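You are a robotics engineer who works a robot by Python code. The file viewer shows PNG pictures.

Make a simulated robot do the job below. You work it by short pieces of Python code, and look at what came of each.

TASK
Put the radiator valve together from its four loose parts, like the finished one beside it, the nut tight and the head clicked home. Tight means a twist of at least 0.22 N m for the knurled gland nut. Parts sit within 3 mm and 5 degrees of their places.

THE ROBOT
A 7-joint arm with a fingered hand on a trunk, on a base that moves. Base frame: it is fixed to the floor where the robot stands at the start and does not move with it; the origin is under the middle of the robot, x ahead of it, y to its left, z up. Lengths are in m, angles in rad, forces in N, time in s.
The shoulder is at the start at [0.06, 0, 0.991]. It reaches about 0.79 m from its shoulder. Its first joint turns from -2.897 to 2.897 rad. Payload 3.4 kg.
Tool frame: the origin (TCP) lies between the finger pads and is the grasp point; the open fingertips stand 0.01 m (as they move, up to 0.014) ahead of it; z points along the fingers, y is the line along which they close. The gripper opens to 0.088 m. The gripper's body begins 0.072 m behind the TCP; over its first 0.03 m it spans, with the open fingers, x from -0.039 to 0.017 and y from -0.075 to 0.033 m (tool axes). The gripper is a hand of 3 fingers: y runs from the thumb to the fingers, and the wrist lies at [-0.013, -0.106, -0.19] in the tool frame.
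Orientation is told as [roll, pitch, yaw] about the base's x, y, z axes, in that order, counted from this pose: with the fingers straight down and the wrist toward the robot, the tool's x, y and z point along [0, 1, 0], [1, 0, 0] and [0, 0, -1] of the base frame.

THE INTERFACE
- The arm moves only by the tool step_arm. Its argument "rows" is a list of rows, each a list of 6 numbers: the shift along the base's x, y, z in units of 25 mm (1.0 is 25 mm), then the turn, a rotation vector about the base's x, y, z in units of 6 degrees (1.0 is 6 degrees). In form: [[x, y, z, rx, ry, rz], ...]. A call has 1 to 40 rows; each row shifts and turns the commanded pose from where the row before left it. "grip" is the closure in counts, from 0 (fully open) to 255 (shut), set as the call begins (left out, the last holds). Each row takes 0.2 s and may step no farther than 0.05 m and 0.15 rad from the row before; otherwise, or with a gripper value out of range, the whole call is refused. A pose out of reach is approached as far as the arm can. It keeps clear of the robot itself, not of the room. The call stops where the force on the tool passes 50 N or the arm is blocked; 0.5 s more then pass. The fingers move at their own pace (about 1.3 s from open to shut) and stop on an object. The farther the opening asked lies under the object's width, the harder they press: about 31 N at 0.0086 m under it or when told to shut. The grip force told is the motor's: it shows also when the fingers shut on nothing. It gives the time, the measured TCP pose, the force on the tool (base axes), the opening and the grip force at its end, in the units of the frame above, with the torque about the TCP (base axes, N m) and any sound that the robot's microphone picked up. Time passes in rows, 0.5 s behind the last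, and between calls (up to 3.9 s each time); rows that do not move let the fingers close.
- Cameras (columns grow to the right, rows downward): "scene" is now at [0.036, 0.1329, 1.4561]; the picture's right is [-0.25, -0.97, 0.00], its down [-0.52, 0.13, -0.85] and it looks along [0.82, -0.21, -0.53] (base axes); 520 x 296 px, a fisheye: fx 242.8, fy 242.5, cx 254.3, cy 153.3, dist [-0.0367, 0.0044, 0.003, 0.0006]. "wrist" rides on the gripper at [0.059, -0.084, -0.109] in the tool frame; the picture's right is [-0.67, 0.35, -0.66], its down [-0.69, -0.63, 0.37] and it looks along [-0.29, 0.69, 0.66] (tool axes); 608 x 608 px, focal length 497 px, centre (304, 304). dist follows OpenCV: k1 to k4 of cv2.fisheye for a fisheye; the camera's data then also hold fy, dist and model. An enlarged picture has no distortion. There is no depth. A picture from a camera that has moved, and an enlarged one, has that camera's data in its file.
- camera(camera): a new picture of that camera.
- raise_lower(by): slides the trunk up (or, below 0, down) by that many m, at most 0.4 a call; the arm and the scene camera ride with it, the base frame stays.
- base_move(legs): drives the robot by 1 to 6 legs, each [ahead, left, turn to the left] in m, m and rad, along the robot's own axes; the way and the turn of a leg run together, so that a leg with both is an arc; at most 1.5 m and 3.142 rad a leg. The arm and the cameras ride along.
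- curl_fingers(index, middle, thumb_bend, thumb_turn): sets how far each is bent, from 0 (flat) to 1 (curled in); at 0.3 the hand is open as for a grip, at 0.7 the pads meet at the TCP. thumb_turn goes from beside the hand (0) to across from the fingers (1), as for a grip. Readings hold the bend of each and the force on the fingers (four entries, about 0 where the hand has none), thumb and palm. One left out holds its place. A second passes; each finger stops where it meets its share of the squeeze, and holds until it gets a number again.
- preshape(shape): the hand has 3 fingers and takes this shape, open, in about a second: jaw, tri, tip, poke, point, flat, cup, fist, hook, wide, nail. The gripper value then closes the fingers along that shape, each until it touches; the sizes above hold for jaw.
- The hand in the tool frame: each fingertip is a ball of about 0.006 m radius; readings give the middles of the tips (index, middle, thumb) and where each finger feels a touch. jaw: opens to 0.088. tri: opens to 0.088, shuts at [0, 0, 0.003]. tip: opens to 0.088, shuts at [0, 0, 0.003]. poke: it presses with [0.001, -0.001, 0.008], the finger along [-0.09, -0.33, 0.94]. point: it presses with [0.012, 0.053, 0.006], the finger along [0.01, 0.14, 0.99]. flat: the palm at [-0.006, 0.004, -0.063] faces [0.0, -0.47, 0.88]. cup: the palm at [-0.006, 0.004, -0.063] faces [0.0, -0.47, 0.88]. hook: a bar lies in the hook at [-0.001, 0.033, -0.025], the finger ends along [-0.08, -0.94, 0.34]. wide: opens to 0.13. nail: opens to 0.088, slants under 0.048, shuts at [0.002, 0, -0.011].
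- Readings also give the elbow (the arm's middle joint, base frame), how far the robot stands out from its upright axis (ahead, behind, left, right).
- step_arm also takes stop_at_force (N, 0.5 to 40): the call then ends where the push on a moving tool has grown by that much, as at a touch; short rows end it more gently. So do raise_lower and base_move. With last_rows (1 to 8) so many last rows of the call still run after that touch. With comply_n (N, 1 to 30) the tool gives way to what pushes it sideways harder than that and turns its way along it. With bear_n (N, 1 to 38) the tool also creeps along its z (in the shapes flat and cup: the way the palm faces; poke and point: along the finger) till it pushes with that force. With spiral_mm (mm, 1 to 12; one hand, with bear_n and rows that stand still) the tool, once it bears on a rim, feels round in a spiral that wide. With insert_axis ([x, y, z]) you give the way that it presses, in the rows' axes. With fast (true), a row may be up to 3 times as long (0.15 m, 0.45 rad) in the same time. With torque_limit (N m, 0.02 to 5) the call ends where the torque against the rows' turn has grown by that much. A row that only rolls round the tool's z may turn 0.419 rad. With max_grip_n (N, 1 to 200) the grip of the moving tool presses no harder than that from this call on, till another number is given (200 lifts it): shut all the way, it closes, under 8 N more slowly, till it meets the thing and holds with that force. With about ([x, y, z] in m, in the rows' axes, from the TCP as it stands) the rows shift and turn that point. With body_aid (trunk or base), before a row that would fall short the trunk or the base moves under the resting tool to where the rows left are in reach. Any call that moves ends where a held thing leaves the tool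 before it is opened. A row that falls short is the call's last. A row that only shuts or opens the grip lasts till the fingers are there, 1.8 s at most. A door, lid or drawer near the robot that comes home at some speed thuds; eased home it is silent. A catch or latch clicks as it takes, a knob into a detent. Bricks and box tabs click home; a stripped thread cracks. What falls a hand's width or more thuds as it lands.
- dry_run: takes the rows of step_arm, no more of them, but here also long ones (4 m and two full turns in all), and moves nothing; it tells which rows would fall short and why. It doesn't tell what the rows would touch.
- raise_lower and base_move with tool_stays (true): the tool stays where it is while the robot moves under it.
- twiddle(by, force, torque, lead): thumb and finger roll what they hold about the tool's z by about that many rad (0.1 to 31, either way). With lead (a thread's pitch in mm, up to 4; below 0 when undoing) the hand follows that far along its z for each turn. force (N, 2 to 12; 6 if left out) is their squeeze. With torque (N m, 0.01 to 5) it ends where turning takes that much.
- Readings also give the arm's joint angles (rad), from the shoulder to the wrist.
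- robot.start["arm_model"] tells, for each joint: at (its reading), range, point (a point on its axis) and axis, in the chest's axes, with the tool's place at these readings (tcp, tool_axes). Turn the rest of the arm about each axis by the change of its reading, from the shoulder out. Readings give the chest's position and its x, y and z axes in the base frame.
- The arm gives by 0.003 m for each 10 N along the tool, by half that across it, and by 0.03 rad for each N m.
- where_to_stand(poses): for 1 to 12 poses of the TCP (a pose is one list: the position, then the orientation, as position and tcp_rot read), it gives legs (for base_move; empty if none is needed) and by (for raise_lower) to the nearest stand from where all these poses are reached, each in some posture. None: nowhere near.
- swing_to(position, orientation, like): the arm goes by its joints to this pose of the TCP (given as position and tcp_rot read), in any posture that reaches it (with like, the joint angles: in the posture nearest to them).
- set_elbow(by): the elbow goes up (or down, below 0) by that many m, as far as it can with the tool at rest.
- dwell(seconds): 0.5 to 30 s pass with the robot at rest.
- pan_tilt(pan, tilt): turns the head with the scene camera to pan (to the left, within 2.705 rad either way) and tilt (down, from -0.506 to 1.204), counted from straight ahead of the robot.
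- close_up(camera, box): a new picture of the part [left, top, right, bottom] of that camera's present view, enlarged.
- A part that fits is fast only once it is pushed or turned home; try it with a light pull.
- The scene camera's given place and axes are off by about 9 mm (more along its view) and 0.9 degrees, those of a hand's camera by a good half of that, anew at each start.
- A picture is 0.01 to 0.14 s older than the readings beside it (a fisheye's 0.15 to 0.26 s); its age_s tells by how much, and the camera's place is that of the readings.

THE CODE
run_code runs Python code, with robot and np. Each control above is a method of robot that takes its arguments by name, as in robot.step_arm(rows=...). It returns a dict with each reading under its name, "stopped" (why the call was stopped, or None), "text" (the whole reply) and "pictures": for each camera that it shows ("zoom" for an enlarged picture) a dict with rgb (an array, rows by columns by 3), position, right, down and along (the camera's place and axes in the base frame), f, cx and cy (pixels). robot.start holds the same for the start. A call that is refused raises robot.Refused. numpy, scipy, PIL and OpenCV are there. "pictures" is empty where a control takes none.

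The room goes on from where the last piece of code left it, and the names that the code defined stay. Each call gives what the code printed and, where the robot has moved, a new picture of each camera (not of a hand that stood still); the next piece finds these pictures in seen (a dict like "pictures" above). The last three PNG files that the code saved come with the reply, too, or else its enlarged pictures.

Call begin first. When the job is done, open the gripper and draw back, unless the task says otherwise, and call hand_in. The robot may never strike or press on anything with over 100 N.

Request:
begin()

```text
The code runs in /workdir/runs/start0.
t: 0.0
position: [0.3017, -0.2505, 0.966]
tcp_rot: [0.002, 0.0, 0.0]
ft_force: [-0.4, 0.4, -0.6]
wrist_torque: [0.0, 0.01, -0.01]
gripper_width: 0.0876
gripper_force: 0.1
shape: jaw
bend: [0.3, 0.3, 0.3, 0.97]
finger forces: [0.0, 0.1, 0.0, 0.0, 0.0, 0.0]
fingertips: [[0.0045, 0.0493, 0.002], [-0.0096, 0.0498, 0.0032], [-0.0005, -0.05, 0.0009]]
joint angles: [0.471, -0.157, -0.576, 2.129, 0.613, 0.897, -1.386]
elbow: [0.0402, -0.0097, 1.2548]
trunk travel left (down, up): [-0.464, 0.126]
robot x, y, heading: [0.0028, -0.0025, 0.001]
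stands out: [0.366, 0.245, 0.24, 0.309]
chest position: [-0.0014, -0.0005, 0.9892]
chest axes: [[1.0, 0.0, 0.0007], [0.0, 1.0, -0.0002], [-0.0007, 0.0002, 1.0]]
head pan, tilt: [-0.255, 0.564]
at 0 s; pictures: scene, wrist
```

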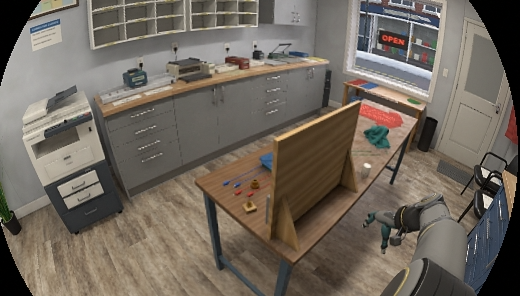

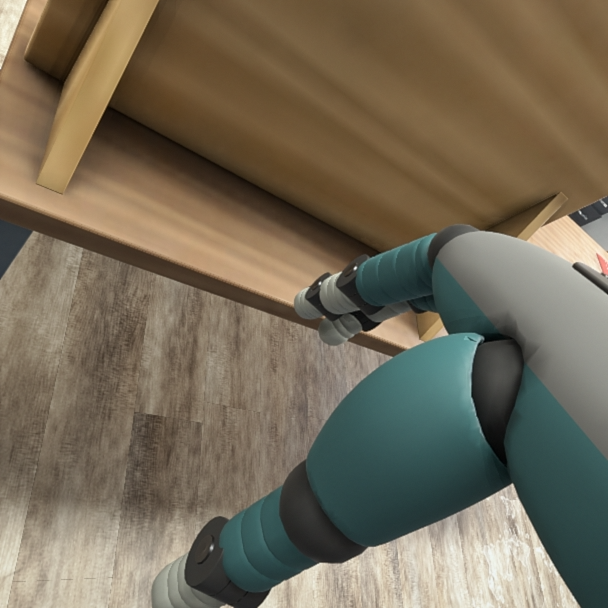

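```python
print(robot.start.keys())
print(robot.start['arm_model'])
r=robot.close_up(camera='scene', box=[190,130,310,240])
print(r['text'])
r=robot.close_up(camera='scene', box=[170,60,450,290])
print({k:v for k,v in r['pictures']['zoom'].items() if k!='rgb'})
```

```text
dict_keys(['stopped', 'text', 't', 'position', 'tcp_rot', 'ft_force', 'wrist_torque', 'gripper_width', 'gripper_force', 'shape', 'bend', 'finger forces', 'fingertips', 'joint angles', 'elbow', 'trunk travel left (down, up)', 'robot x, y, heading', 'stands out', 'chest position', 'chest axes', 'head pan, tilt', 'pictures', 'arm_model'])
{'at': [0.47141, -0.15778, -0.57631, 2.1293, 0.61244, 0.89745, -1.38614], 'range': [[-2.86234, 2.86234], [-1.46608, 2.05949], [-2.56563, 2.56563], [0.03491, 2.56563], [-2.86234, 2.86234], [-2.00713, 2.00713], [-3.00197, 3.00197]], 'point': [[0.0606, -0.0002, -0.1532], [0.0607, -0.0002, 0.0003], [0.0499, 0.0054, 0.0775], [0.0413, -0.0112, 0.262], [0.0948, -0.1011, 0.2521], [0.1982, -0.2634, 0.165], [0.2403, -0.2634, 0.1091]], 'axis': [[-0.0007, 0.0002, -1.0], [0.4541, 0.891, -0.0002], [-0.1392, 0.0711, 0.9877], [0.8603, 0.5026, 0.085], [0.4896, -0.7683, -0.4123], [0.7855, 0.1834, 0.591], [0.6012, 0.0002, -0.7991]], 'slides': [False, False, False, False, False, False, False], 'tcp': [0.304, -0.2507, -0.0249], 'tool_axes': [[0.0, 1.0, 0.0002], [1.0, 0.0, -0.0008], [-0.0008, 0.0002, -1.0]]}
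4.02 times; it has an f, cx and cy of its own
{'position': array([0.036 , 0.1329, 1.4561]), 'right': array([-0.2526, -0.9676,  0.    ]), 'down': array([-0.516 ,  0.1347, -0.8459]), 'along': array([ 0.8185, -0.2137, -0.5333]), 'f': 300.4, 'cx': 125.2, 'cy': 206.2, 'age_s': 0.199}
at 0 s; pictures: 002_zoom.png, 003_zoom.png
```

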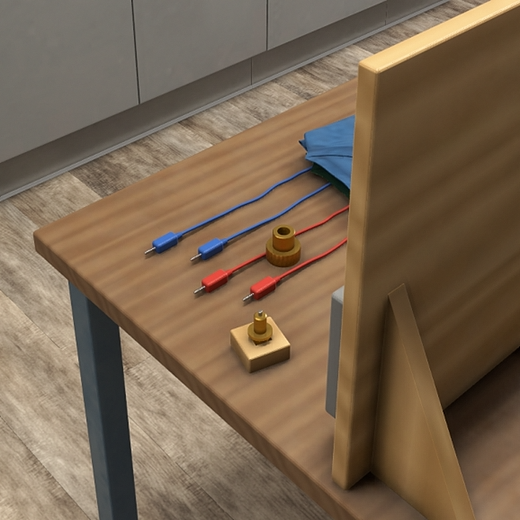

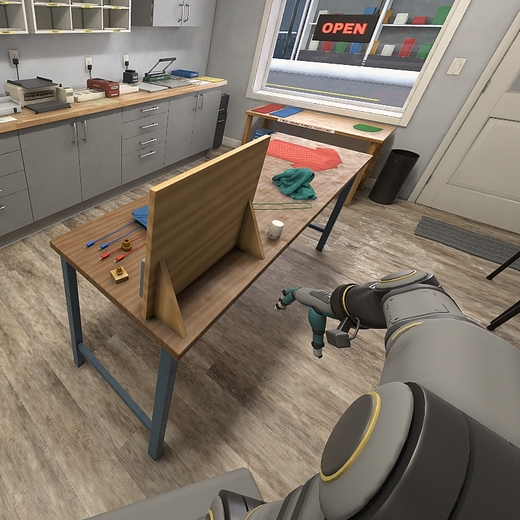

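```python
import cv2, numpy as np
from PIL import Image, ImageDraw
np.set_printoptions(precision=4, suppress=True)
def ray(p,u,v):
    if 'dist' in p and p.get('dist') is not None:
        K=np.array([[p['f'],0,p['cx']],[0,p.get('fy',p['f']),p['cy']],[0,0,1.]])
        x,y=cv2.fisheye.undistortPoints(np.array([[[u,v]]],float),K,np.array(p['dist'],float))[0,0]
    else:
        x=(u-p['cx'])/p['f']; y=(v-p['cy'])/p['f']
    d=x*np.array(p['right'])+y*np.array(p['down'])+np.array(p['along'])
    return np.array(p['position']), d/np.linalg.norm(d)
def onz(p,u,v,z):
    o,d=ray(p,u,v); return o+d*(z-o[2])/d[2]
def proj(p,X):
    X=np.array(X,float)-p['position']
    c=np.array([X@p['right'],X@p['down'],X@p['along']])
    if 'dist' in p and p.get('dist') is not None:
        K=np.array([[p['f'],0,p['cx']],[0,p.get('fy',p['f']),p['cy']],[0,0,1.]])
        return cv2.fisheye.distortPoints(np.array([[c[:2]/c[2]]]),K,np.array(p['dist'],float))[0,0]
    return np.array([p['cx']+p['f']*c[0]/c[2],p['cy']+p['f']*c[1]/c[2]])
def tri(obs):
    A=np.zeros((3,3));b=np.zeros(3);R=[]
    for p,u,v in obs:
        o,d=ray(p,u,v);M=np.eye(3)-np.outer(d,d);A+=M;b+=M@o;R.append((o,M))
    X=np.linalg.solve(A,b)
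    return X,[float(np.linalg.norm(M@(X-o))) for o,M in R]
def save(p,name,s=1):
    im=Image.fromarray(p['rgb'])
    if s!=1: im=im.resize((int(im.width*s),int(im.height*s)),Image.LANCZOS)
    im.save(name)
Z0=r['pictures']['zoom']
S0=robot.start['pictures']['scene']
print({k:v for k,v in S0.items() if k!='rgb'})
for n,(u,v) in dict(legL=(79,364),legN=(154,457),legFar=(320,250)).items(): print(n,onz(Z0,u,v,0))
for z in (0.72,0.75,0.8):
  print(z,[onz(Z0,u,v,z) for u,v in [(51,242),(178,355),(371,157)]])
P=[]
for i,(pan,tilt) in enumerate([(0.5,0.7),(1.5,0.7),(2.6,0.7)]):
    rr=robot.pan_tilt(pan=pan,tilt=tilt)
    p=robot.camera(camera='scene')['pictures']['scene'];P.append(p);save(p,f'l{i}.png',2)
```

```text
{'position': array([0.036 , 0.1329, 1.4561]), 'right': array([-0.2526, -0.9676,  0.    ]), 'down': array([-0.516 ,  0.1347, -0.8459]), 'along': array([ 0.8185, -0.2137, -0.5333]), 'f': 242.8, 'cx': 254.3, 'cy': 153.3, 'fy': 242.5, 'dist': array([-0.0367,  0.0044,  0.003 ,  0.0006]), 'model': 'fisheye', 'age_s': 0.199}
legL [0.9092 0.1416 0.    ]
legN [ 0.463 -0.095  0.   ]
legFar [ 1.321  -1.6888  0.    ]
0.72 [array([0.9872, 0.1809, 0.72  ]), array([ 0.4368, -0.1122,  0.72  ]), array([ 1.3344, -1.7831,  0.72  ])]
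0.75 [array([0.9484, 0.1789, 0.75  ]), array([ 0.4205, -0.1022,  0.75  ]), array([ 1.2815, -1.705 ,  0.75  ])]
0.8 [array([0.8838, 0.1757, 0.8   ]), array([ 0.3932, -0.0855,  0.8   ]), array([ 1.1933, -1.5748,  0.8   ])]
at 5 s; pictures: scene, wrist, l0.png, l1.png, l2.png
```

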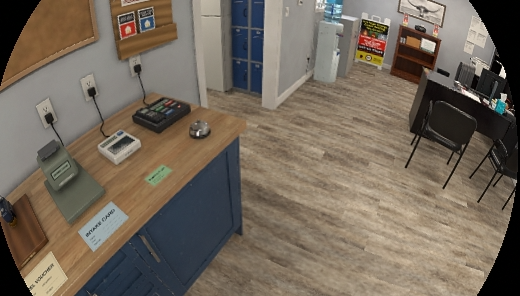

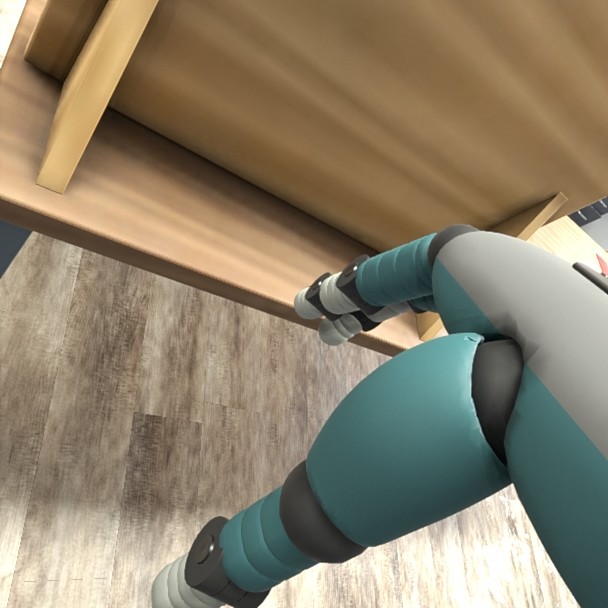

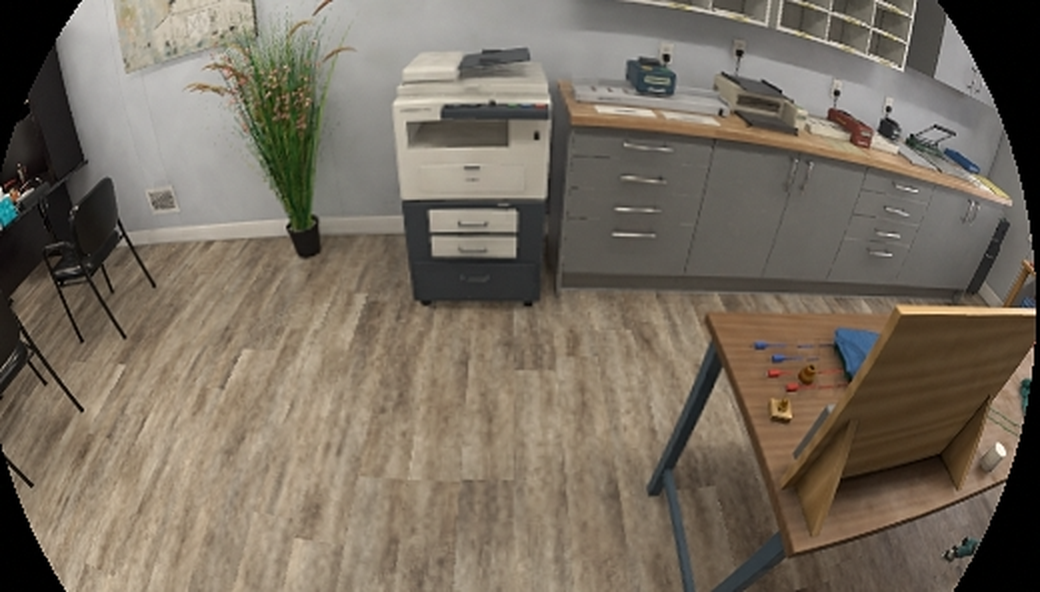

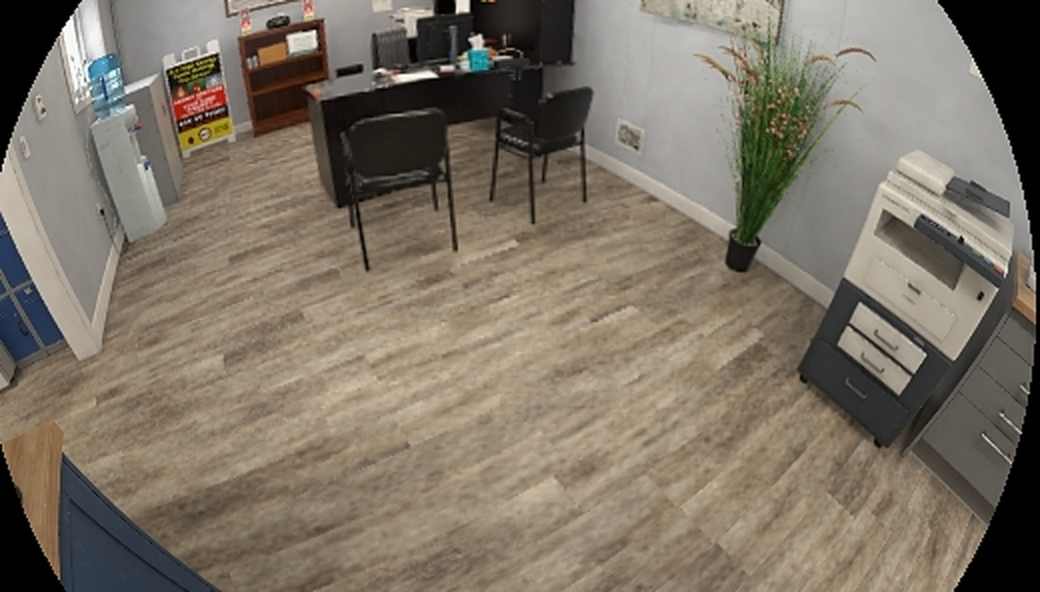

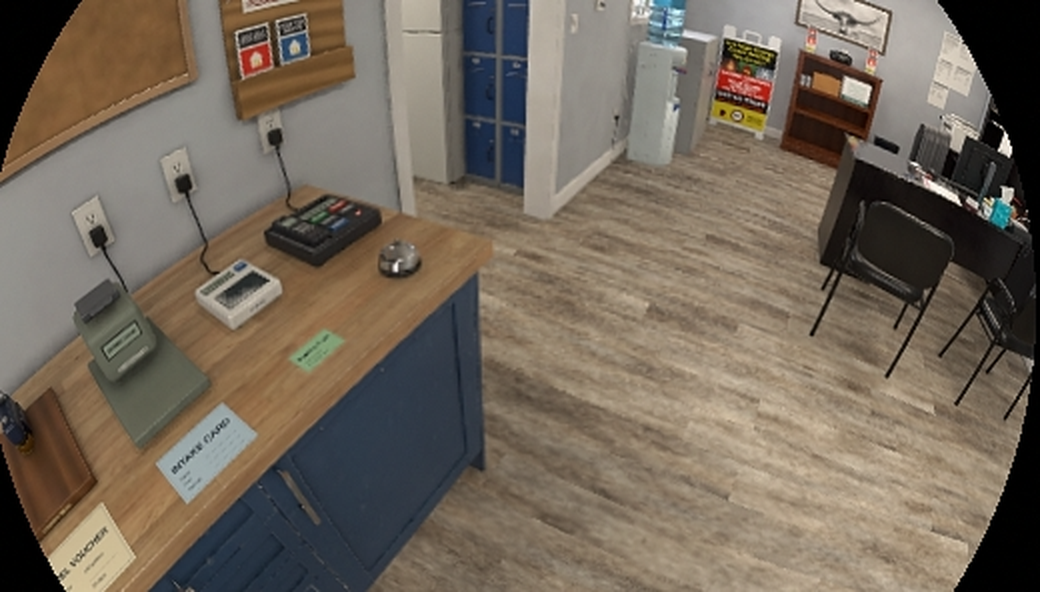

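```python
th=0.49; eu=np.array([np.cos(th),np.sin(th),0]); ev=np.array([-np.sin(th),np.cos(th),0])
def uv(X): return np.array([X@eu,X@ev,X[2]])
for n,(u,v) in dict(cabL=(560,290),cabM=(820,293),cabR=(960,297),copL=(415,303),copR=(535,303),plant=(308,256),legL=(654,494),chair=(125,337)).items():
    X=onz(P[0],u/2,v/2,0);print(n,X,uv(X))
for n,(u,v) in dict(c1=(706,313),c2=(788,553)).items():
    X=onz(P[0],u/2,v/2,0.75);print(n,X,uv(X))
for n,(u,v) in dict(blue=(484,468),blue2=(380,585)).items():
    X=onz(P[2],u/2,v/2,0);print(n,X,uv(X))
for n,(u,v) in dict(blue=(492,243),blue2=(140,590)).items():
    X=onz(P[2],u/2,v/2,0.9);print(n,X,uv(X))
print(uv(np.array([0.3017,-0.2505,0.966])))
```

```text
cabL [1.758  0.8693 0.    ] [ 1.9603 -0.0604  0.    ]
cabM [ 2.4903 -0.4752  0.    ] [ 1.9736 -1.5913  0.    ]
cabR [ 3.2085 -1.8103  0.    ] [ 1.979  -3.1073  0.    ]
copL [1.3395 1.4279 0.    ] [1.8539 0.6295 0.    ]
copR [1.6109 0.9319 0.    ] [1.86   0.0641 0.    ]
plant [1.3726 2.2491 0.    ] [2.2696 1.3385 0.    ]
legL [0.9015 0.125  0.    ] [ 0.8542 -0.3139  0.    ]
chair [ 0.2722  2.7724 -0.    ] [ 1.5449  2.3181 -0.    ]
c1 [0.946  0.1854 0.75  ] [ 0.9219 -0.2816  0.75  ]
c2 [ 0.4195 -0.0929  0.75  ] [ 0.3265 -0.2794  0.75  ]
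blue [-0.9203  0.5769  0.    ] [-0.5405  0.9421  0.    ]
blue2 [-0.6909  0.0843  0.    ] [-0.5699  0.3995  0.    ]
blue [-0.8874  0.6147  0.9   ] [-0.4937  0.9601  0.9   ]
blue2 [-0.4492 -0.1698  0.9   ] [-0.4763  0.0616  0.9   ]
[ 0.1483 -0.363   0.966 ]
at 5 s; pictures: none, as the robot has not moved
```

```python
def W(u,v,z=0): return u*eu+v*ev+np.array([0,0,z])
ST={'r':rr}
def pose(): return np.array(ST['r']['robot x, y, heading'])
def keep(r):
    ST['r']=r
    if r.get('stopped'): print('STOPPED:',r['stopped'])
    return r
def wrap(a): return (a+np.pi)%(2*np.pi)-np.pi
def drive(u,v,**k):
    x,y,h=pose();d=W(u,v)[:2]-[x,y]
    a=d@[np.cos(h),np.sin(h)];l=d@[-np.sin(h),np.cos(h)]
    keep(robot.base_move(legs=[[float(a),float(l),0]],**k));x,y,h=pose();print('at',uv(np.array([x,y,0])),wrap(h-th))
def turn(hu,**k):
    x,y,h=pose();keep(robot.base_move(legs=[[0,0,float(wrap(hu+th-h))]],**k));x,y,h=pose();print('at',uv(np.array([x,y,0])),wrap(h-th))
keep(robot.pan_tilt(pan=0,tilt=0.7))
drive(0.05,0.40)
drive(1.2,0.40)
turn(-np.pi/2-0.3)
keep(robot.pan_tilt(pan=-0.2,tilt=0.6))
print(ST['r']['text'])
```

```text
at [0.05   0.4014 0.    ] -0.4939999999999998
at [1.2049 0.4026 0.    ] -0.4889999999999999
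at [1.2017 0.4023 0.    ] -1.886
t: 20.7
position: [0.6795, 0.5782, 0.9671]
tcp_rot: [-0.001, -0.001, -1.39]
ft_force: [-0.6, -0.4, -0.1]
wrist_torque: [0.02, -0.02, 0.01]
gripper_width: 0.0877
gripper_force: 0.0
shape: jaw
bend: [0.3, 0.3, 0.3, 0.97]
finger forces: [0.0, 0.0, 0.0, 0.0, 0.0, 0.0]
fingertips: [[0.0045, 0.0493, 0.002], [-0.0096, 0.0498, 0.0032], [-0.0005, -0.05, 0.0009]]
joint angles: [0.471, -0.157, -0.576, 2.129, 0.614, 0.897, -1.388]
elbow: [0.8662, 0.8786, 1.2512]
trunk travel left (down, up): [-0.464, 0.126]
robot x, y, heading: [0.871, 0.9205, -1.396]
stands out: [0.367, 0.267, 0.261, 0.309]
chest position: [0.8709, 0.9226, 0.9904]
chest axes: [[0.1796, -0.9837, 0.0007], [0.9837, 0.1796, -0.0002], [0.0001, 0.0008, 1.0]]
head pan, tilt: [-0.201, 0.599]
at 21 s; pictures: scene, wrist
```

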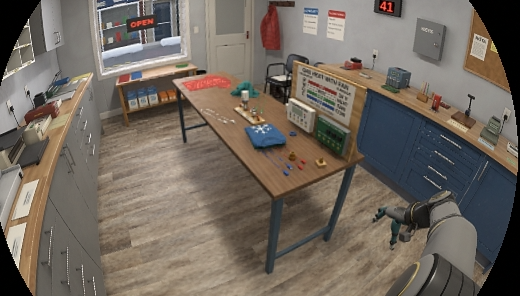

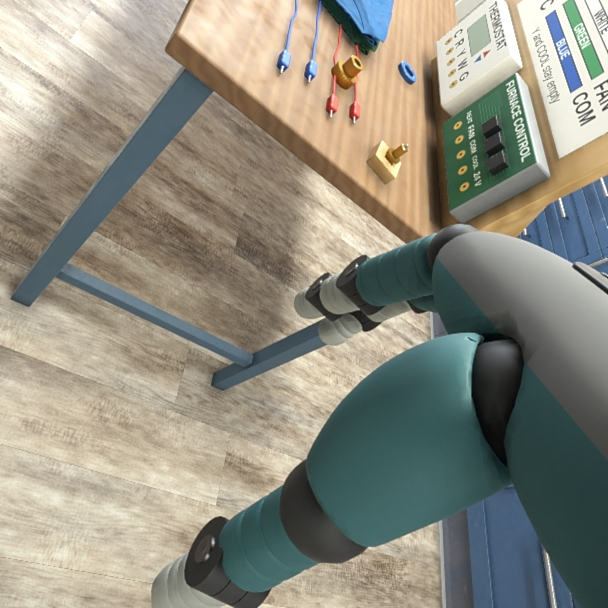

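```python
def zoom(box,cam='scene',name=None,s=1):
    p=robot.close_up(camera=cam,box=[float(b) for b in box])['pictures']['zoom']
    if name: save(p,name,s)
    return p
A1=zoom([215,70,295,150],name='a1.png',s=1.6)
A2=zoom([260,115,340,195],name='a2.png',s=1.6)
A3=zoom([165,50,365,230],name='a3.png',s=1.6)
```

```text
at 21 s; pictures: a1.png, a2.png, a3.png
```

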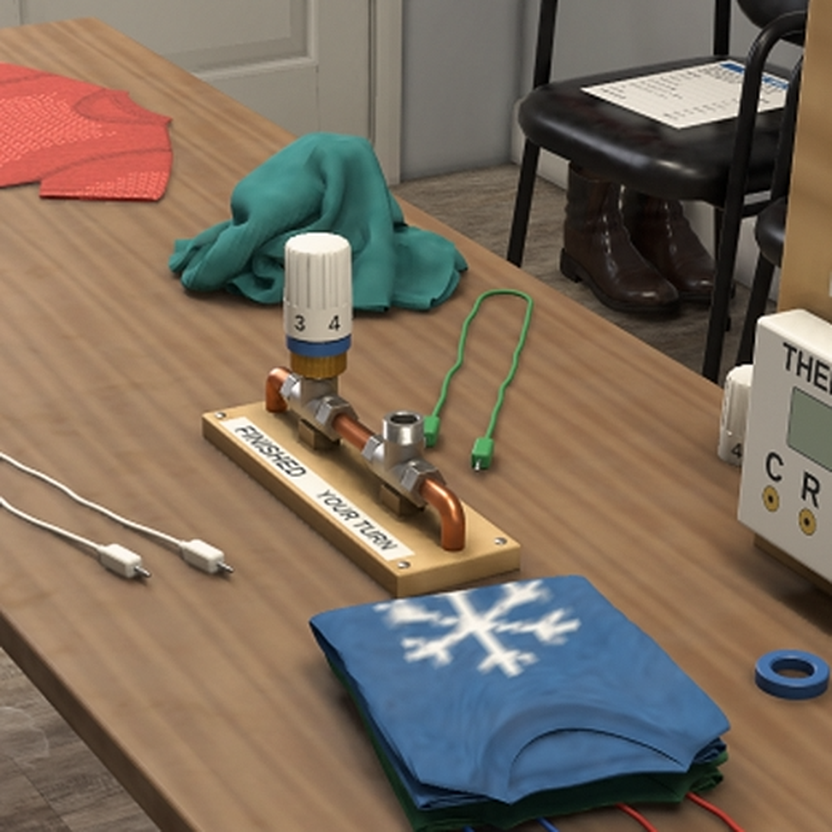

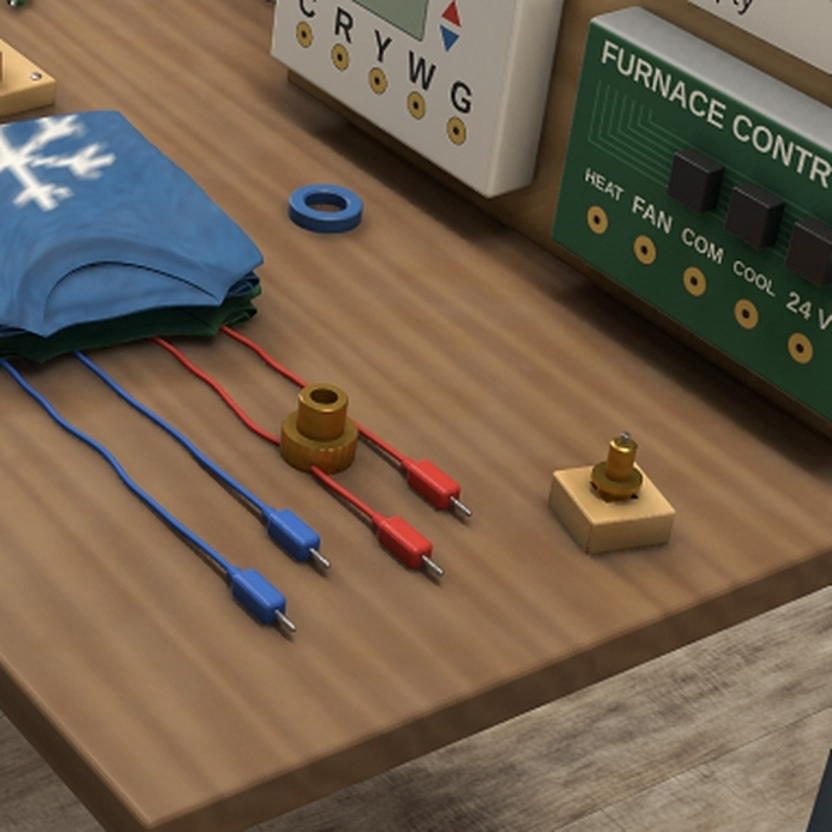

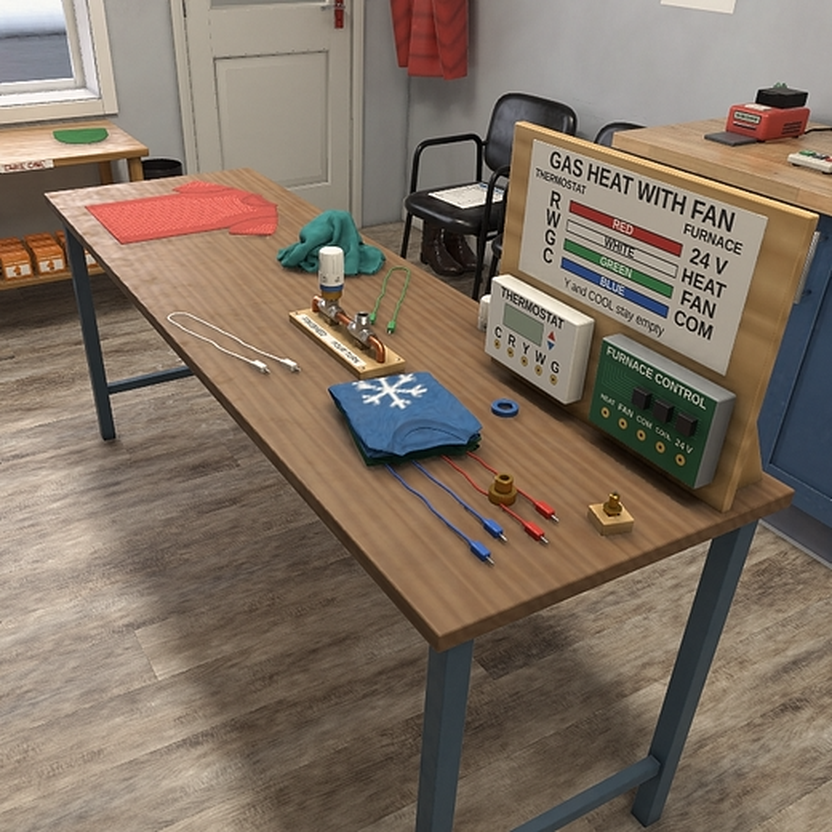

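```python
s=1.6
X,e=tri([(A2,150/s,826/s),(Z0,51,242)]);print('corner',uv(X),e)
for n,p,(u,v),z in [('ins',A2,(612,520),.765),('nut',A2,(319,450),.755),('ring',A2,(325,213),.755),('body',A1,(403,500),.77),('fin',A1,(318,432),.77),('head',A1,(742,455),.75),('boardL',A3,(723,510),.75)]:
    print(n,uv(onz(p,u/s,v/s,z)))
```

```text
corner [ 0.9011 -0.2683  0.7569] [0.014620809776051456, 0.01462080977605164]
ins [ 0.6024 -0.3071  0.765 ]
nut [ 0.6811 -0.4334  0.755 ]
ring [ 0.5327 -0.6267  0.755 ]
body [ 0.6301 -0.9206  0.77  ]
fin [ 0.6289 -1.0439  0.77  ]
head [ 0.3672 -0.9042  0.75  ]
boardL [ 0.4333 -0.2681  0.75  ]
at 21 s; pictures: none, as the robot has not moved
```

```python
drive(1.38,0.40)
turn(np.pi)
drive(1.38,-0.45)
keep(robot.pan_tilt(pan=0.0,tilt=0.75))
print(ST['r']['text'])
B0=robot.camera(camera='scene')['pictures']['scene']
B1=zoom([130,50,330,220],name='b1.png',s=1.6)
```

```text
at [1.3832 0.403  0.    ] -1.882
at [1.3774 0.4012 0.    ] 3.1401853071795864
at [ 1.3931 -0.4536  0.    ] -3.1289999999999996
t: 31.4
position: [1.0548, 0.3277, 0.9654]
tcp_rot: [0.001, -0.002, -2.635]
ft_force: [0.3, 0.2, 0.3]
wrist_torque: [0.04, -0.01, -0.01]
gripper_width: 0.0877
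gripper_force: 0.1
shape: jaw
bend: [0.3, 0.3, 0.3, 0.97]
finger forces: [0.1, 0.1, 0.1, 0.0, 0.0, 0.1]
fingertips: [[0.0045, 0.0493, 0.002], [-0.0096, 0.0498, 0.0032], [-0.0005, -0.05, 0.0009]]
joint angles: [0.471, -0.157, -0.576, 2.129, 0.614, 0.897, -1.388]
elbow: [1.4024, 0.2454, 1.2503]
trunk travel left (down, up): [-0.464, 0.126]
robot x, y, heading: [1.4426, 0.2556, -2.637]
stands out: [0.367, 0.275, 0.278, 0.309]
chest position: [1.4416, 0.2574, 0.9905]
chest axes: [[-0.8742, -0.4856, 0.0007], [0.4856, -0.8742, -0.0002], [0.0007, 0.0002, 1.0]]
head pan, tilt: [0.0, 0.75]
at 31 s; pictures: scene, wrist, b1.png
```

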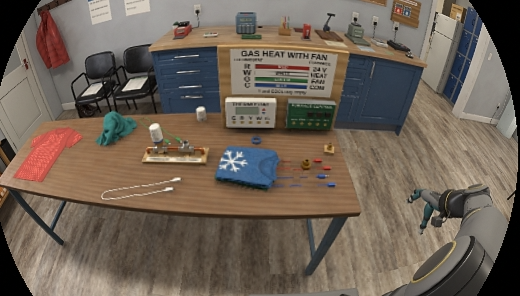

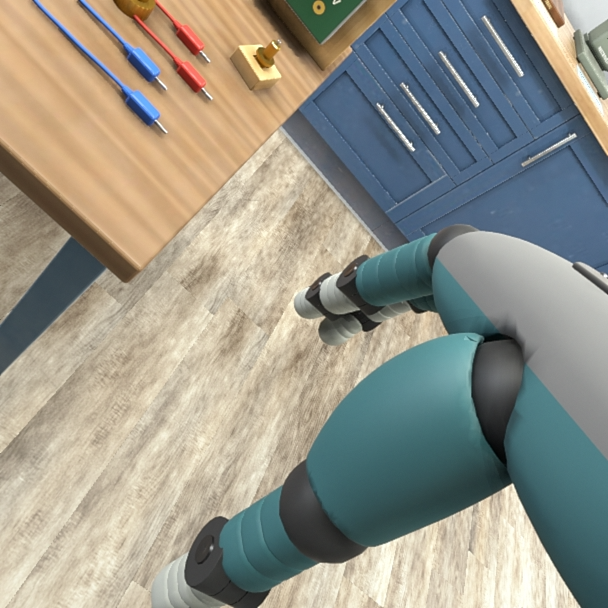

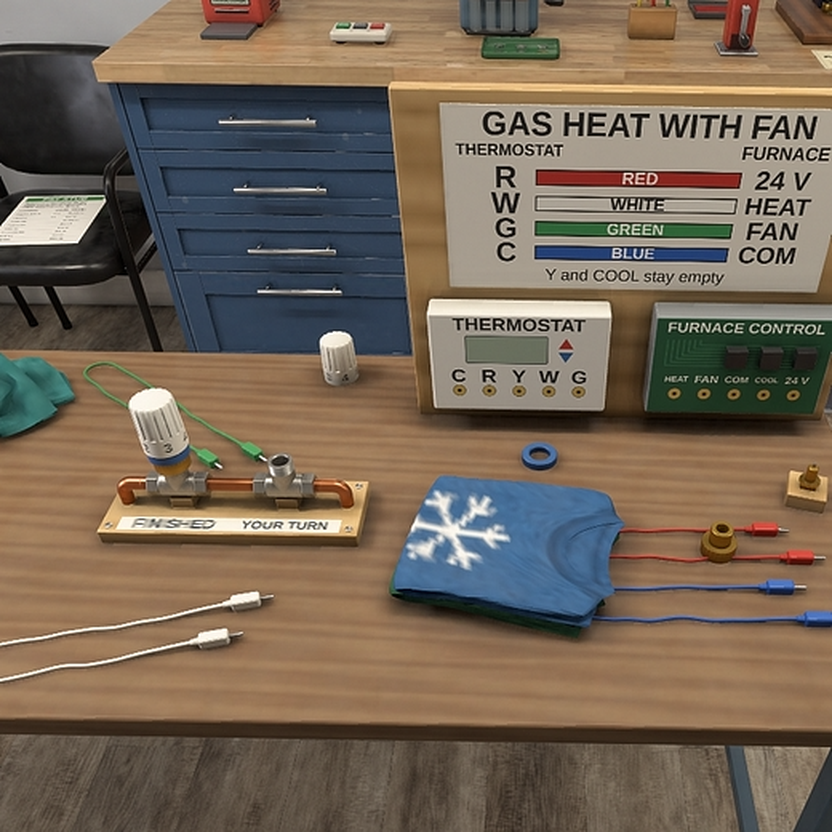

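```python
B2=zoom([138,118,212,172],name='b2.png',s=2)
B3=zoom([295,135,341,181],name='b3.png',s=2)
B4=zoom([180,92,226,138],name='b4.png',s=1.5)
print(B2['rgb'].shape,B2['f'],B3['f'])
```

```text
(520, 520, 3) 1474.6 1939.8
at 31 s; pictures: b2.png, b3.png, b4.png
```

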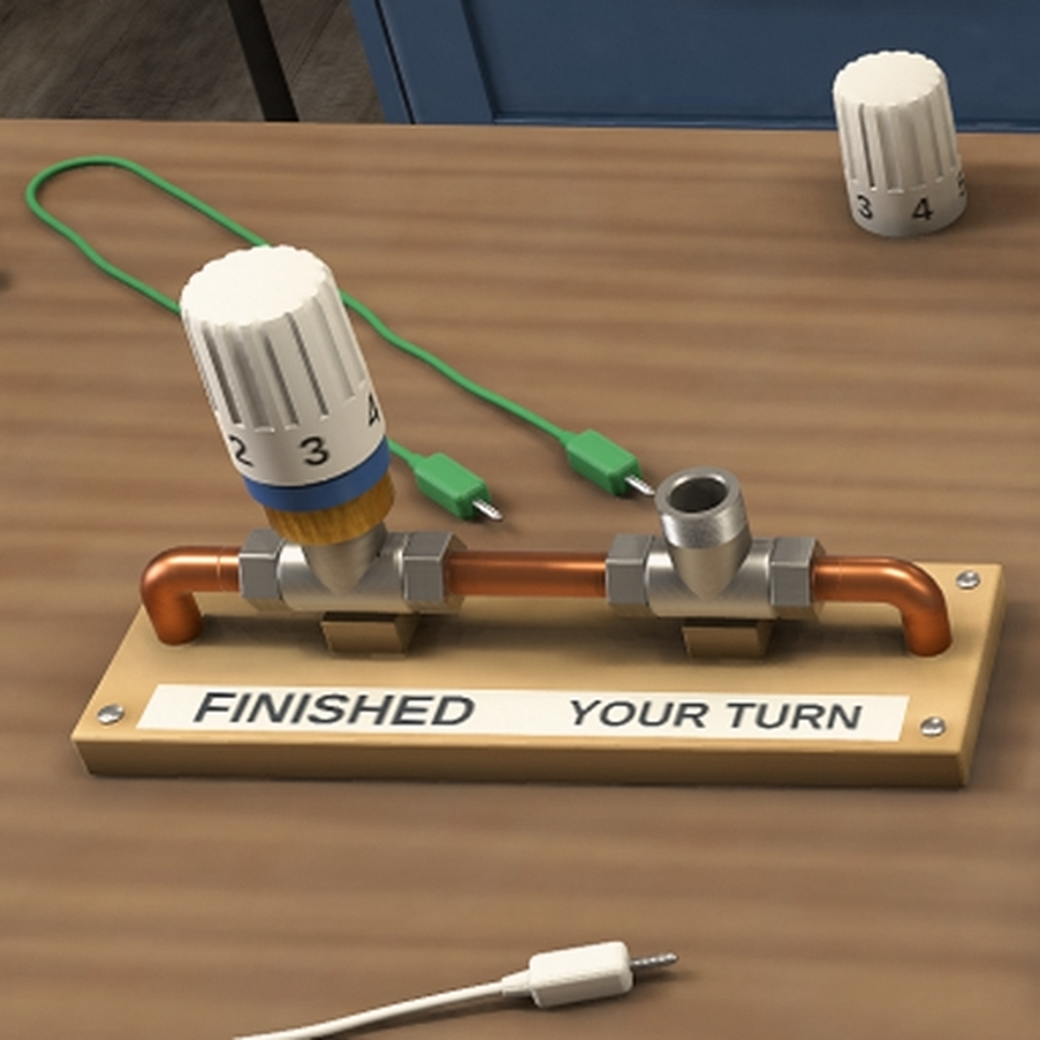

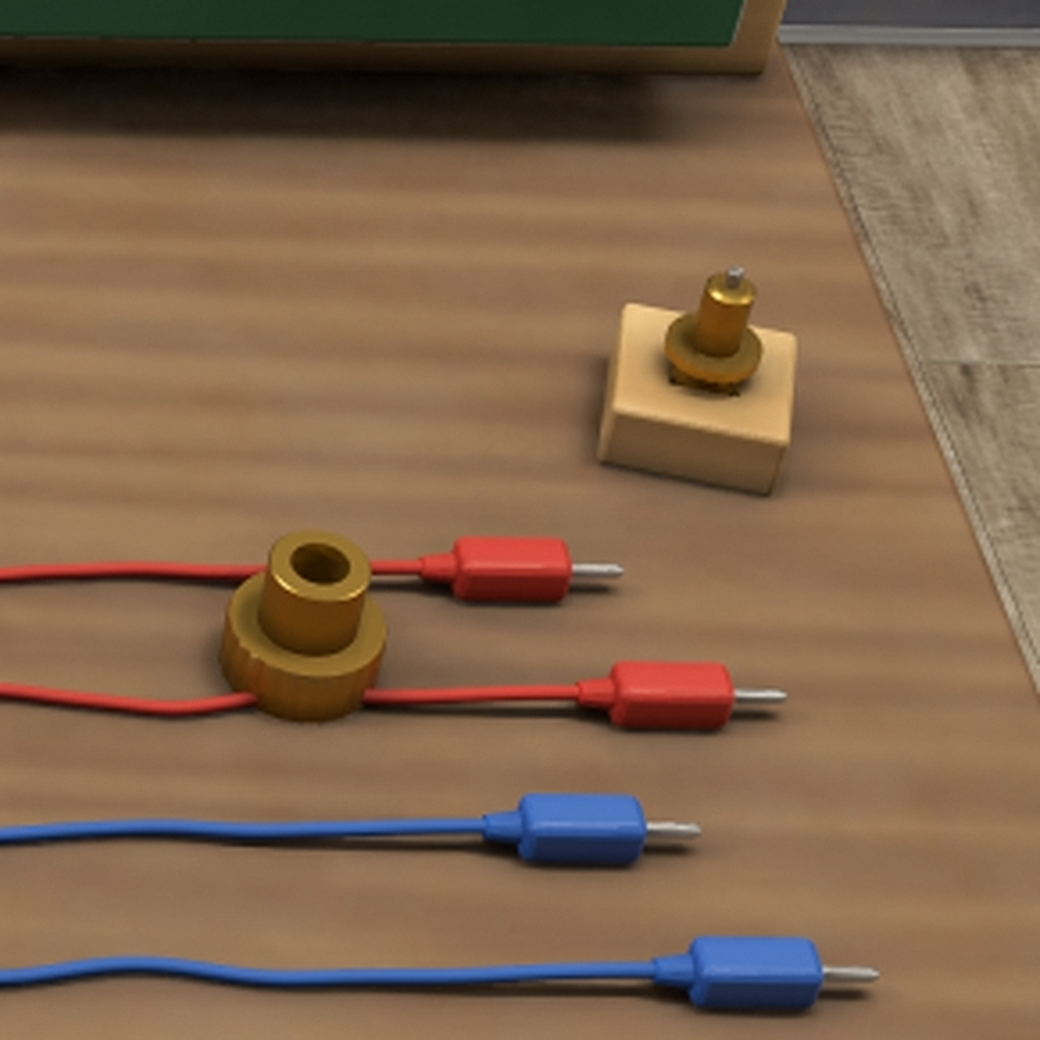

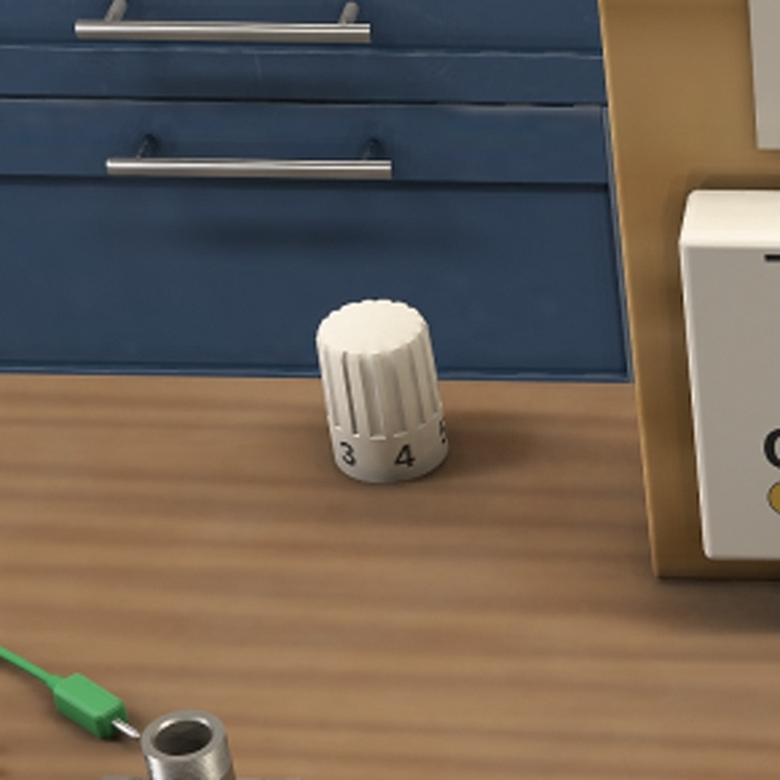

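```python
from scipy.spatial.transform import Rotation as Rot
RL=Rot.from_euler('z',th+np.pi).as_matrix()   # local->world
def Lw(p): return RL@np.array(p,float)
def wl(X): return RL.T@np.array(X,float)
R0=np.array([[0,1,0],[1,0,0],[0,0,-1.]]).T
def Rw(r=None):
    r=r or ST['r']; return Rot.from_euler('xyz',r['tcp_rot']).as_matrix()@R0
def Rloc(roll=0,pitch=0,yaw=0): return RL@Rot.from_euler('xyz',[roll,pitch,yaw]).as_matrix()@R0
def rpyl(r=None): return Rot.from_matrix(RL.T@Rw(r)@R0.T).as_euler('xyz')
def pl(r=None):
    r=r or ST['r']; return wl(r['position'])
def stat(r=None):
    r=r or ST['r']
    print('t',r['t'],'p',pl(r),'rpy',rpyl(r),'F',wl(r['ft_force']).round(1),'T',wl(r['wrist_torque']).round(3),'w',r['gripper_width'],'gf',r['gripper_force'],'ff',r['finger forces'])
    extra=[l for l in r['text'].split('\n') if not any(l.startswith(k) for k in ['t:','position','tcp_rot','ft_force','wrist_torque','gripper_','shape','bend','finger forces','fingertips','joint angles','elbow','trunk','robot x','stands','chest','head pan'])]
    if extra: print('   ',extra)
def mkrows(dp,rv,step=0.02,rstep=0.1,n=None):
    n=n or max(1,int(np.ceil(np.linalg.norm(dp)/step-1e-9)),int(np.ceil(np.linalg.norm(rv)/rstep-1e-9)))
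    return [list(map(float,np.r_[dp/n/0.025,rv/n/np.radians(6)]))]*n
def rows_to(p=None,R=None,step=0.02,rstep=0.1):
    dp=np.zeros(3) if p is None else Lw(p)-np.array(ST['r']['position'])
    rv=np.zeros(3) if R is None else Rot.from_matrix(R@Rw().T).as_rotvec()
    return mkrows(dp,rv,step,rstep)
Z6=[0.0]*6
def move(p=None,R=None,step=0.02,rstep=0.1,hold=1,q=False,**k):
    rows=rows_to(p,R,step,rstep)
    if 'stop_at_force' not in k: rows=rows+[Z6]*hold
    r=keep(robot.step_arm(rows=rows,**k))
    if not q: stat()
    return r
def rel(d,rv=(0,0,0),step=0.02,rstep=0.1,hold=0,q=False,**k):
    r=keep(robot.step_arm(rows=mkrows(Lw(d),Lw(rv),step,rstep)+[Z6]*hold,**k))
    if not q: stat()
    return r
for n,o in dict(pin=[(A2,625/1.6,437/1.6),(B3,735/2,271/2)],nuttop=[(A2,323/1.6,396/1.6),(B3,320/2,564/2)],body=[(A1,403/1.6,419/1.6),(B2,699/2,491/2)],fin=[(A1,317/1.6,243/1.6),(B2,257/2,284/2)],ring=[(A2,326/1.6,201/1.6),(B1,539/1.6,452/1.6)]).items():
    X,e=tri(o);print(n,wl(X),e)
drive(1.24,-0.48)
stat()
print(ST['r']['stands out'])
```

```text
pin [-0.6135  0.3037  0.8119] [0.0077369069218080596, 0.0077369069218081446]
nuttop [-0.7015  0.4179  0.7956] [0.008886652603940342, 0.008886652603940363]
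body [-0.6467  0.897   0.8344] [0.005794396115464446, 0.005794396115464316]
fin [-0.6432  1.0169  0.9108] [0.005241843528210358, 0.005241843528209956]
ring [-0.5466  0.615   0.7667] [0.006323578073150619, 0.0063235780731505575]
at [ 1.2387 -0.4793  0.    ] -3.125
t 32.9 p [-0.9325  0.2338  0.9659] rpy [ 0.001  -0.002   0.0166] F [-0.   0.1 -0.6] T [-0.005 -0.009  0.   ] w 0.0877 gf 0.1 ff [0.1, 0.0, 0.0, 0.1, 0.1, 0.0]
[0.366, 0.27, 0.28, 0.309]
at 33 s; pictures: scene, wrist
```

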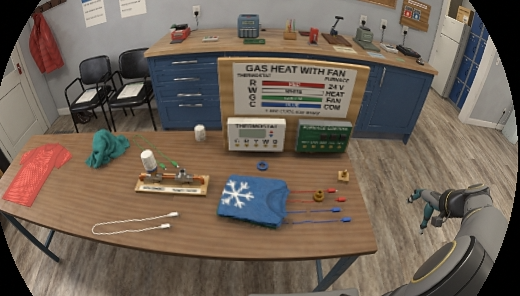

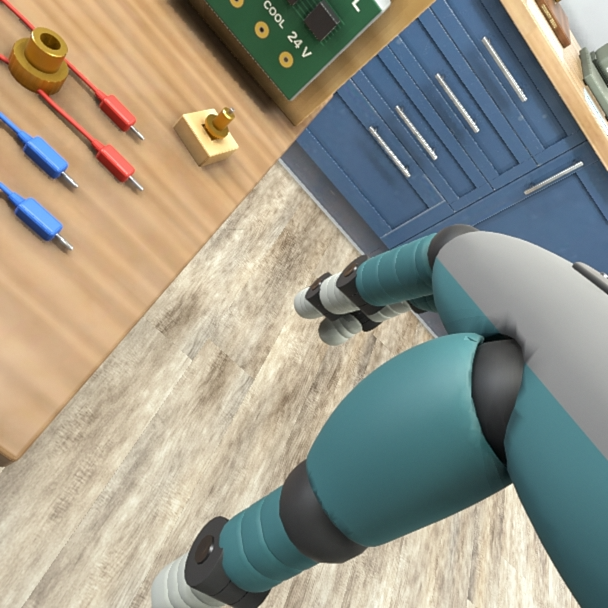

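```python
def shot(cam='wrist'):
    r=robot.camera(camera=cam); p=r['pictures'][cam]; p['tcp']=np.array(ST['r']['position']);p['R']=Rw(); return p
def zat(X,half=50,cam='wrist',name=None,s=1,base=None):
    p=base or shot(cam); u,v=proj(p,X); H,Wd=p['rgb'].shape[:2]
    u=min(max(u,half),Wd-half);v=min(max(v,half),H-half)
    z=zoom([u-half,v-half,u+half,v+half],cam,name,s); z['tcp']=np.array(ST['r']['position']);z['R']=Rw(); return z
move([-0.80,0.27,0.93],Rloc())
move([-0.68,0.27,0.87],Rloc())
pin=Lw([-0.6135,0.3037,0.80])
C1=shot();C1z=zat(pin,90,name='c1.png',s=1.5,base=C1)
print({k:v for k,v in C1z.items() if k!='rgb'})
print(ST['r']['text'])
```

```text
t 35.0 p [-0.7985  0.2709  0.9304] rpy [0.001  0.004  0.0006] F [ 0.2 -0.8  0.2] T [-0.036 -0.004  0.03 ] w 0.0877 gf 0.0 ff [0.1, 0.0, 0.0, 0.0, 0.0, 0.0]
    ["joints allow a turn about the tool's z of: [0.349, -2.094]"]
t 36.8 p [-0.68    0.2702  0.8688] rpy [ 0.004  -0.001  -0.0014] F [-0.   0.8  0.1] T [-0.009  0.005  0.   ] w 0.0877 gf 0.1 ff [0.1, 0.0, 0.0, 0.0, 0.0, 0.1]
    ["joints allow a turn about the tool's z of: [2.269, -1.222]"]
{'position': array([0.8272, 0.0685, 0.9784]), 'right': array([-0.6236,  0.4291,  0.6534]), 'down': array([ 0.2346,  0.9001, -0.3671]), 'along': array([-0.7457, -0.0757, -0.662 ]), 'f': 1678.6, 'cx': 656.3, 'cy': 385.1, 'age_s': 0.102, 'tcp': array([0.7272, 0.0816, 0.8688]), 'R': array([[ 0.4694, -0.883 ,  0.001 ],
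       [-0.883 , -0.4694, -0.004 ],
       [ 0.004 ,  0.001 , -1.    ]])}
t: 36.8
position: [0.7272, 0.0816, 0.8688]
tcp_rot: [0.004, -0.001, -2.653]
ft_force: [0.4, -0.7, 0.1]
wrist_torque: [0.01, 0.0, 0.0]
gripper_width: 0.0877
gripper_force: 0.1
shape: jaw
bend: [0.3, 0.3, 0.3, 0.97]
finger forces: [0.1, 0.0, 0.0, 0.0, 0.0, 0.1]
fingertips: [[0.0045, 0.0493, 0.002], [-0.0096, 0.0498, 0.0032], [-0.0005, -0.05, 0.0009]]
joint angles: [0.295, 0.59, -0.314, 1.548, 0.89, 0.611, -1.134]
elbow: [1.0968, 0.1043, 1.1906]
joints allow a turn about the tool's z of: [2.269, -1.222]
trunk travel left (down, up): [-0.464, 0.126]
robot x, y, heading: [1.3187, 0.1601, -2.635]
stands out: [0.62, 0.27, 0.28, 0.282]
chest position: [1.3174, 0.16, 0.9898]
chest axes: [[-0.8742, -0.4856, 0.0], [0.4856, -0.8742, -0.0002], [0.0001, -0.0001, 1.0]]
head pan, tilt: [0.0, 0.75]
at 37 s; pictures: scene, wrist, c1.png
```

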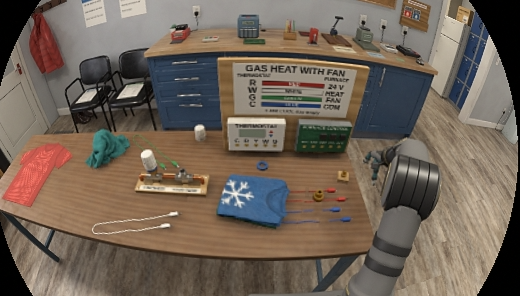

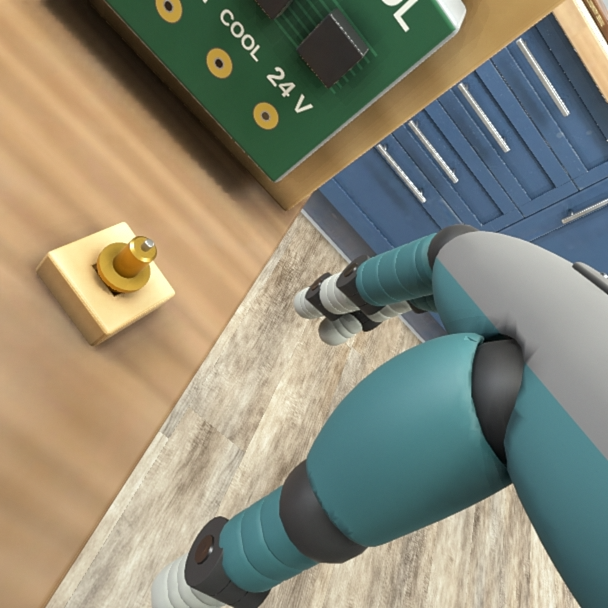

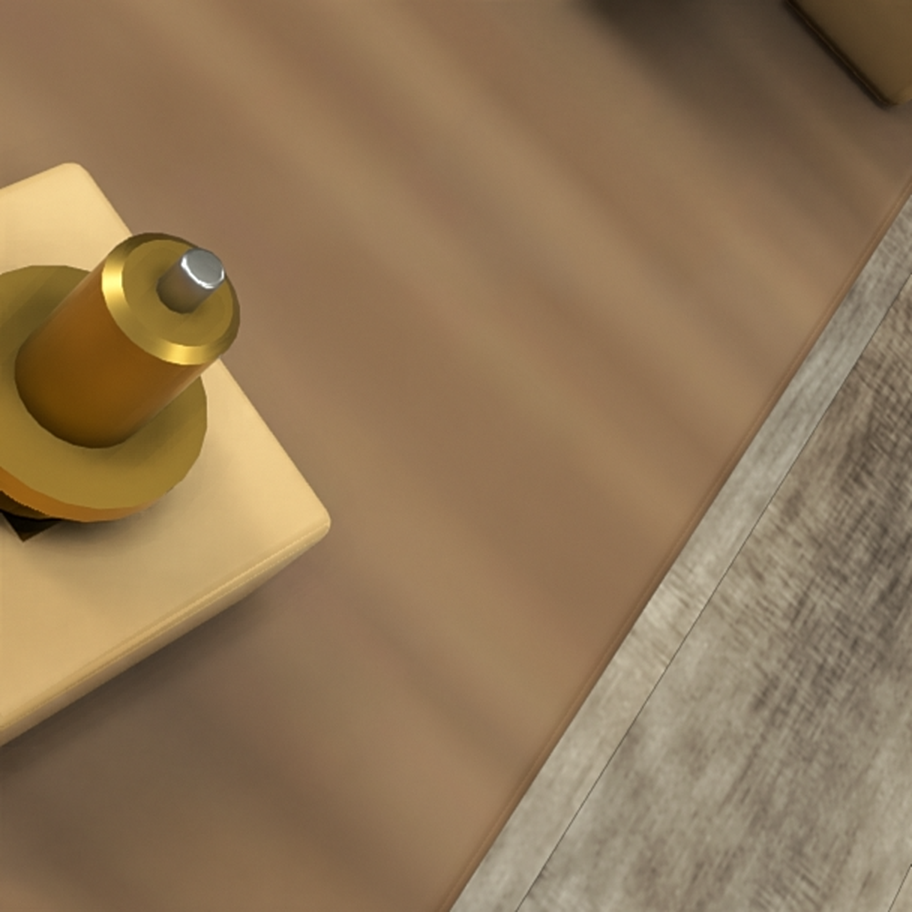

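```python
print(wl(onz(C1z,202/1.5,269/1.5,0.805)),wl(onz(C1z,202/1.5,269/1.5,0.795)))
pinL=np.array([-0.612,0.322,0.803])
V=[C1]
for yaw,pitch,roll,off in [(0,0,0,[0.02,0.02,0.05]),(0.7,0,0,[0.02,0.03,0.06]),(0.7,-0.25,0,[0.03,0.03,0.09]),(0,-0.25,0.15,[0.02,0.04,0.07]),(-0.7,0,0,[0.025,0.02,0.055]),(-1.3,0,0,[0.03,0.03,0.07]),(-0.6,0.1,-0.2,[0.03,0.0,0.09]),(0,0,0,[0.02,0.02,0.1])]:
    R=Rloc(roll,pitch,yaw); p=pinL-wl(R@np.array(off))
    move(p,R,hold=3,q=True);print(pl(),rpyl(),np.round(p,3))
    if ST['r']['stopped']: break
    V.append(shot())
def montage(ims,name,cols=3,s=1):
    h,w=ims[0].shape[:2];rows=(len(ims)+cols-1)//cols
    M=np.zeros((rows*h,cols*w,3),np.uint8)
    for i,im in enumerate(ims): M[i//cols*h:(i//cols+1)*h,i%cols*w:(i%cols+1)*w]=im
    im=Image.fromarray(M)
    if s!=1: im=im.resize((int(im.width*s),int(im.height*s)),Image.LANCZOS)
    im.save(name)
montage([v['rgb'] for v in V],'m.png',3,0.75)
```

```text
[-0.622   0.3307  0.805 ] [-0.6139  0.3308  0.795 ]
[-0.6319  0.3017  0.8527] [-0.006  -0.001  -0.0014] [-0.632  0.302  0.853]
[-0.6213  0.286   0.8626] [-0.004   0.002   0.7056] [-0.622  0.287  0.863]
[-0.632   0.2668  0.8842] [ 0.004  -0.253   0.6946] [-0.632  0.266  0.883]
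[-0.6682  0.2912  0.8581] [ 0.149  -0.251   0.0036] [-0.667  0.292  0.857]
[-0.6433  0.3167  0.8579] [ 0.      0.004  -0.7066] [-0.643  0.316  0.858]
[-0.6495  0.3441  0.8727] [ 0.003  -0.003  -1.2996] [-0.649  0.343  0.873]
[-0.6098  0.3065  0.8962] [-0.202   0.103  -0.5946] [-0.611  0.307  0.897]
[-0.6318  0.3011  0.9044] [-0.002  -0.003  -0.0034] [-0.632  0.302  0.903]
at 52 s; pictures: scene, wrist, m.png
```

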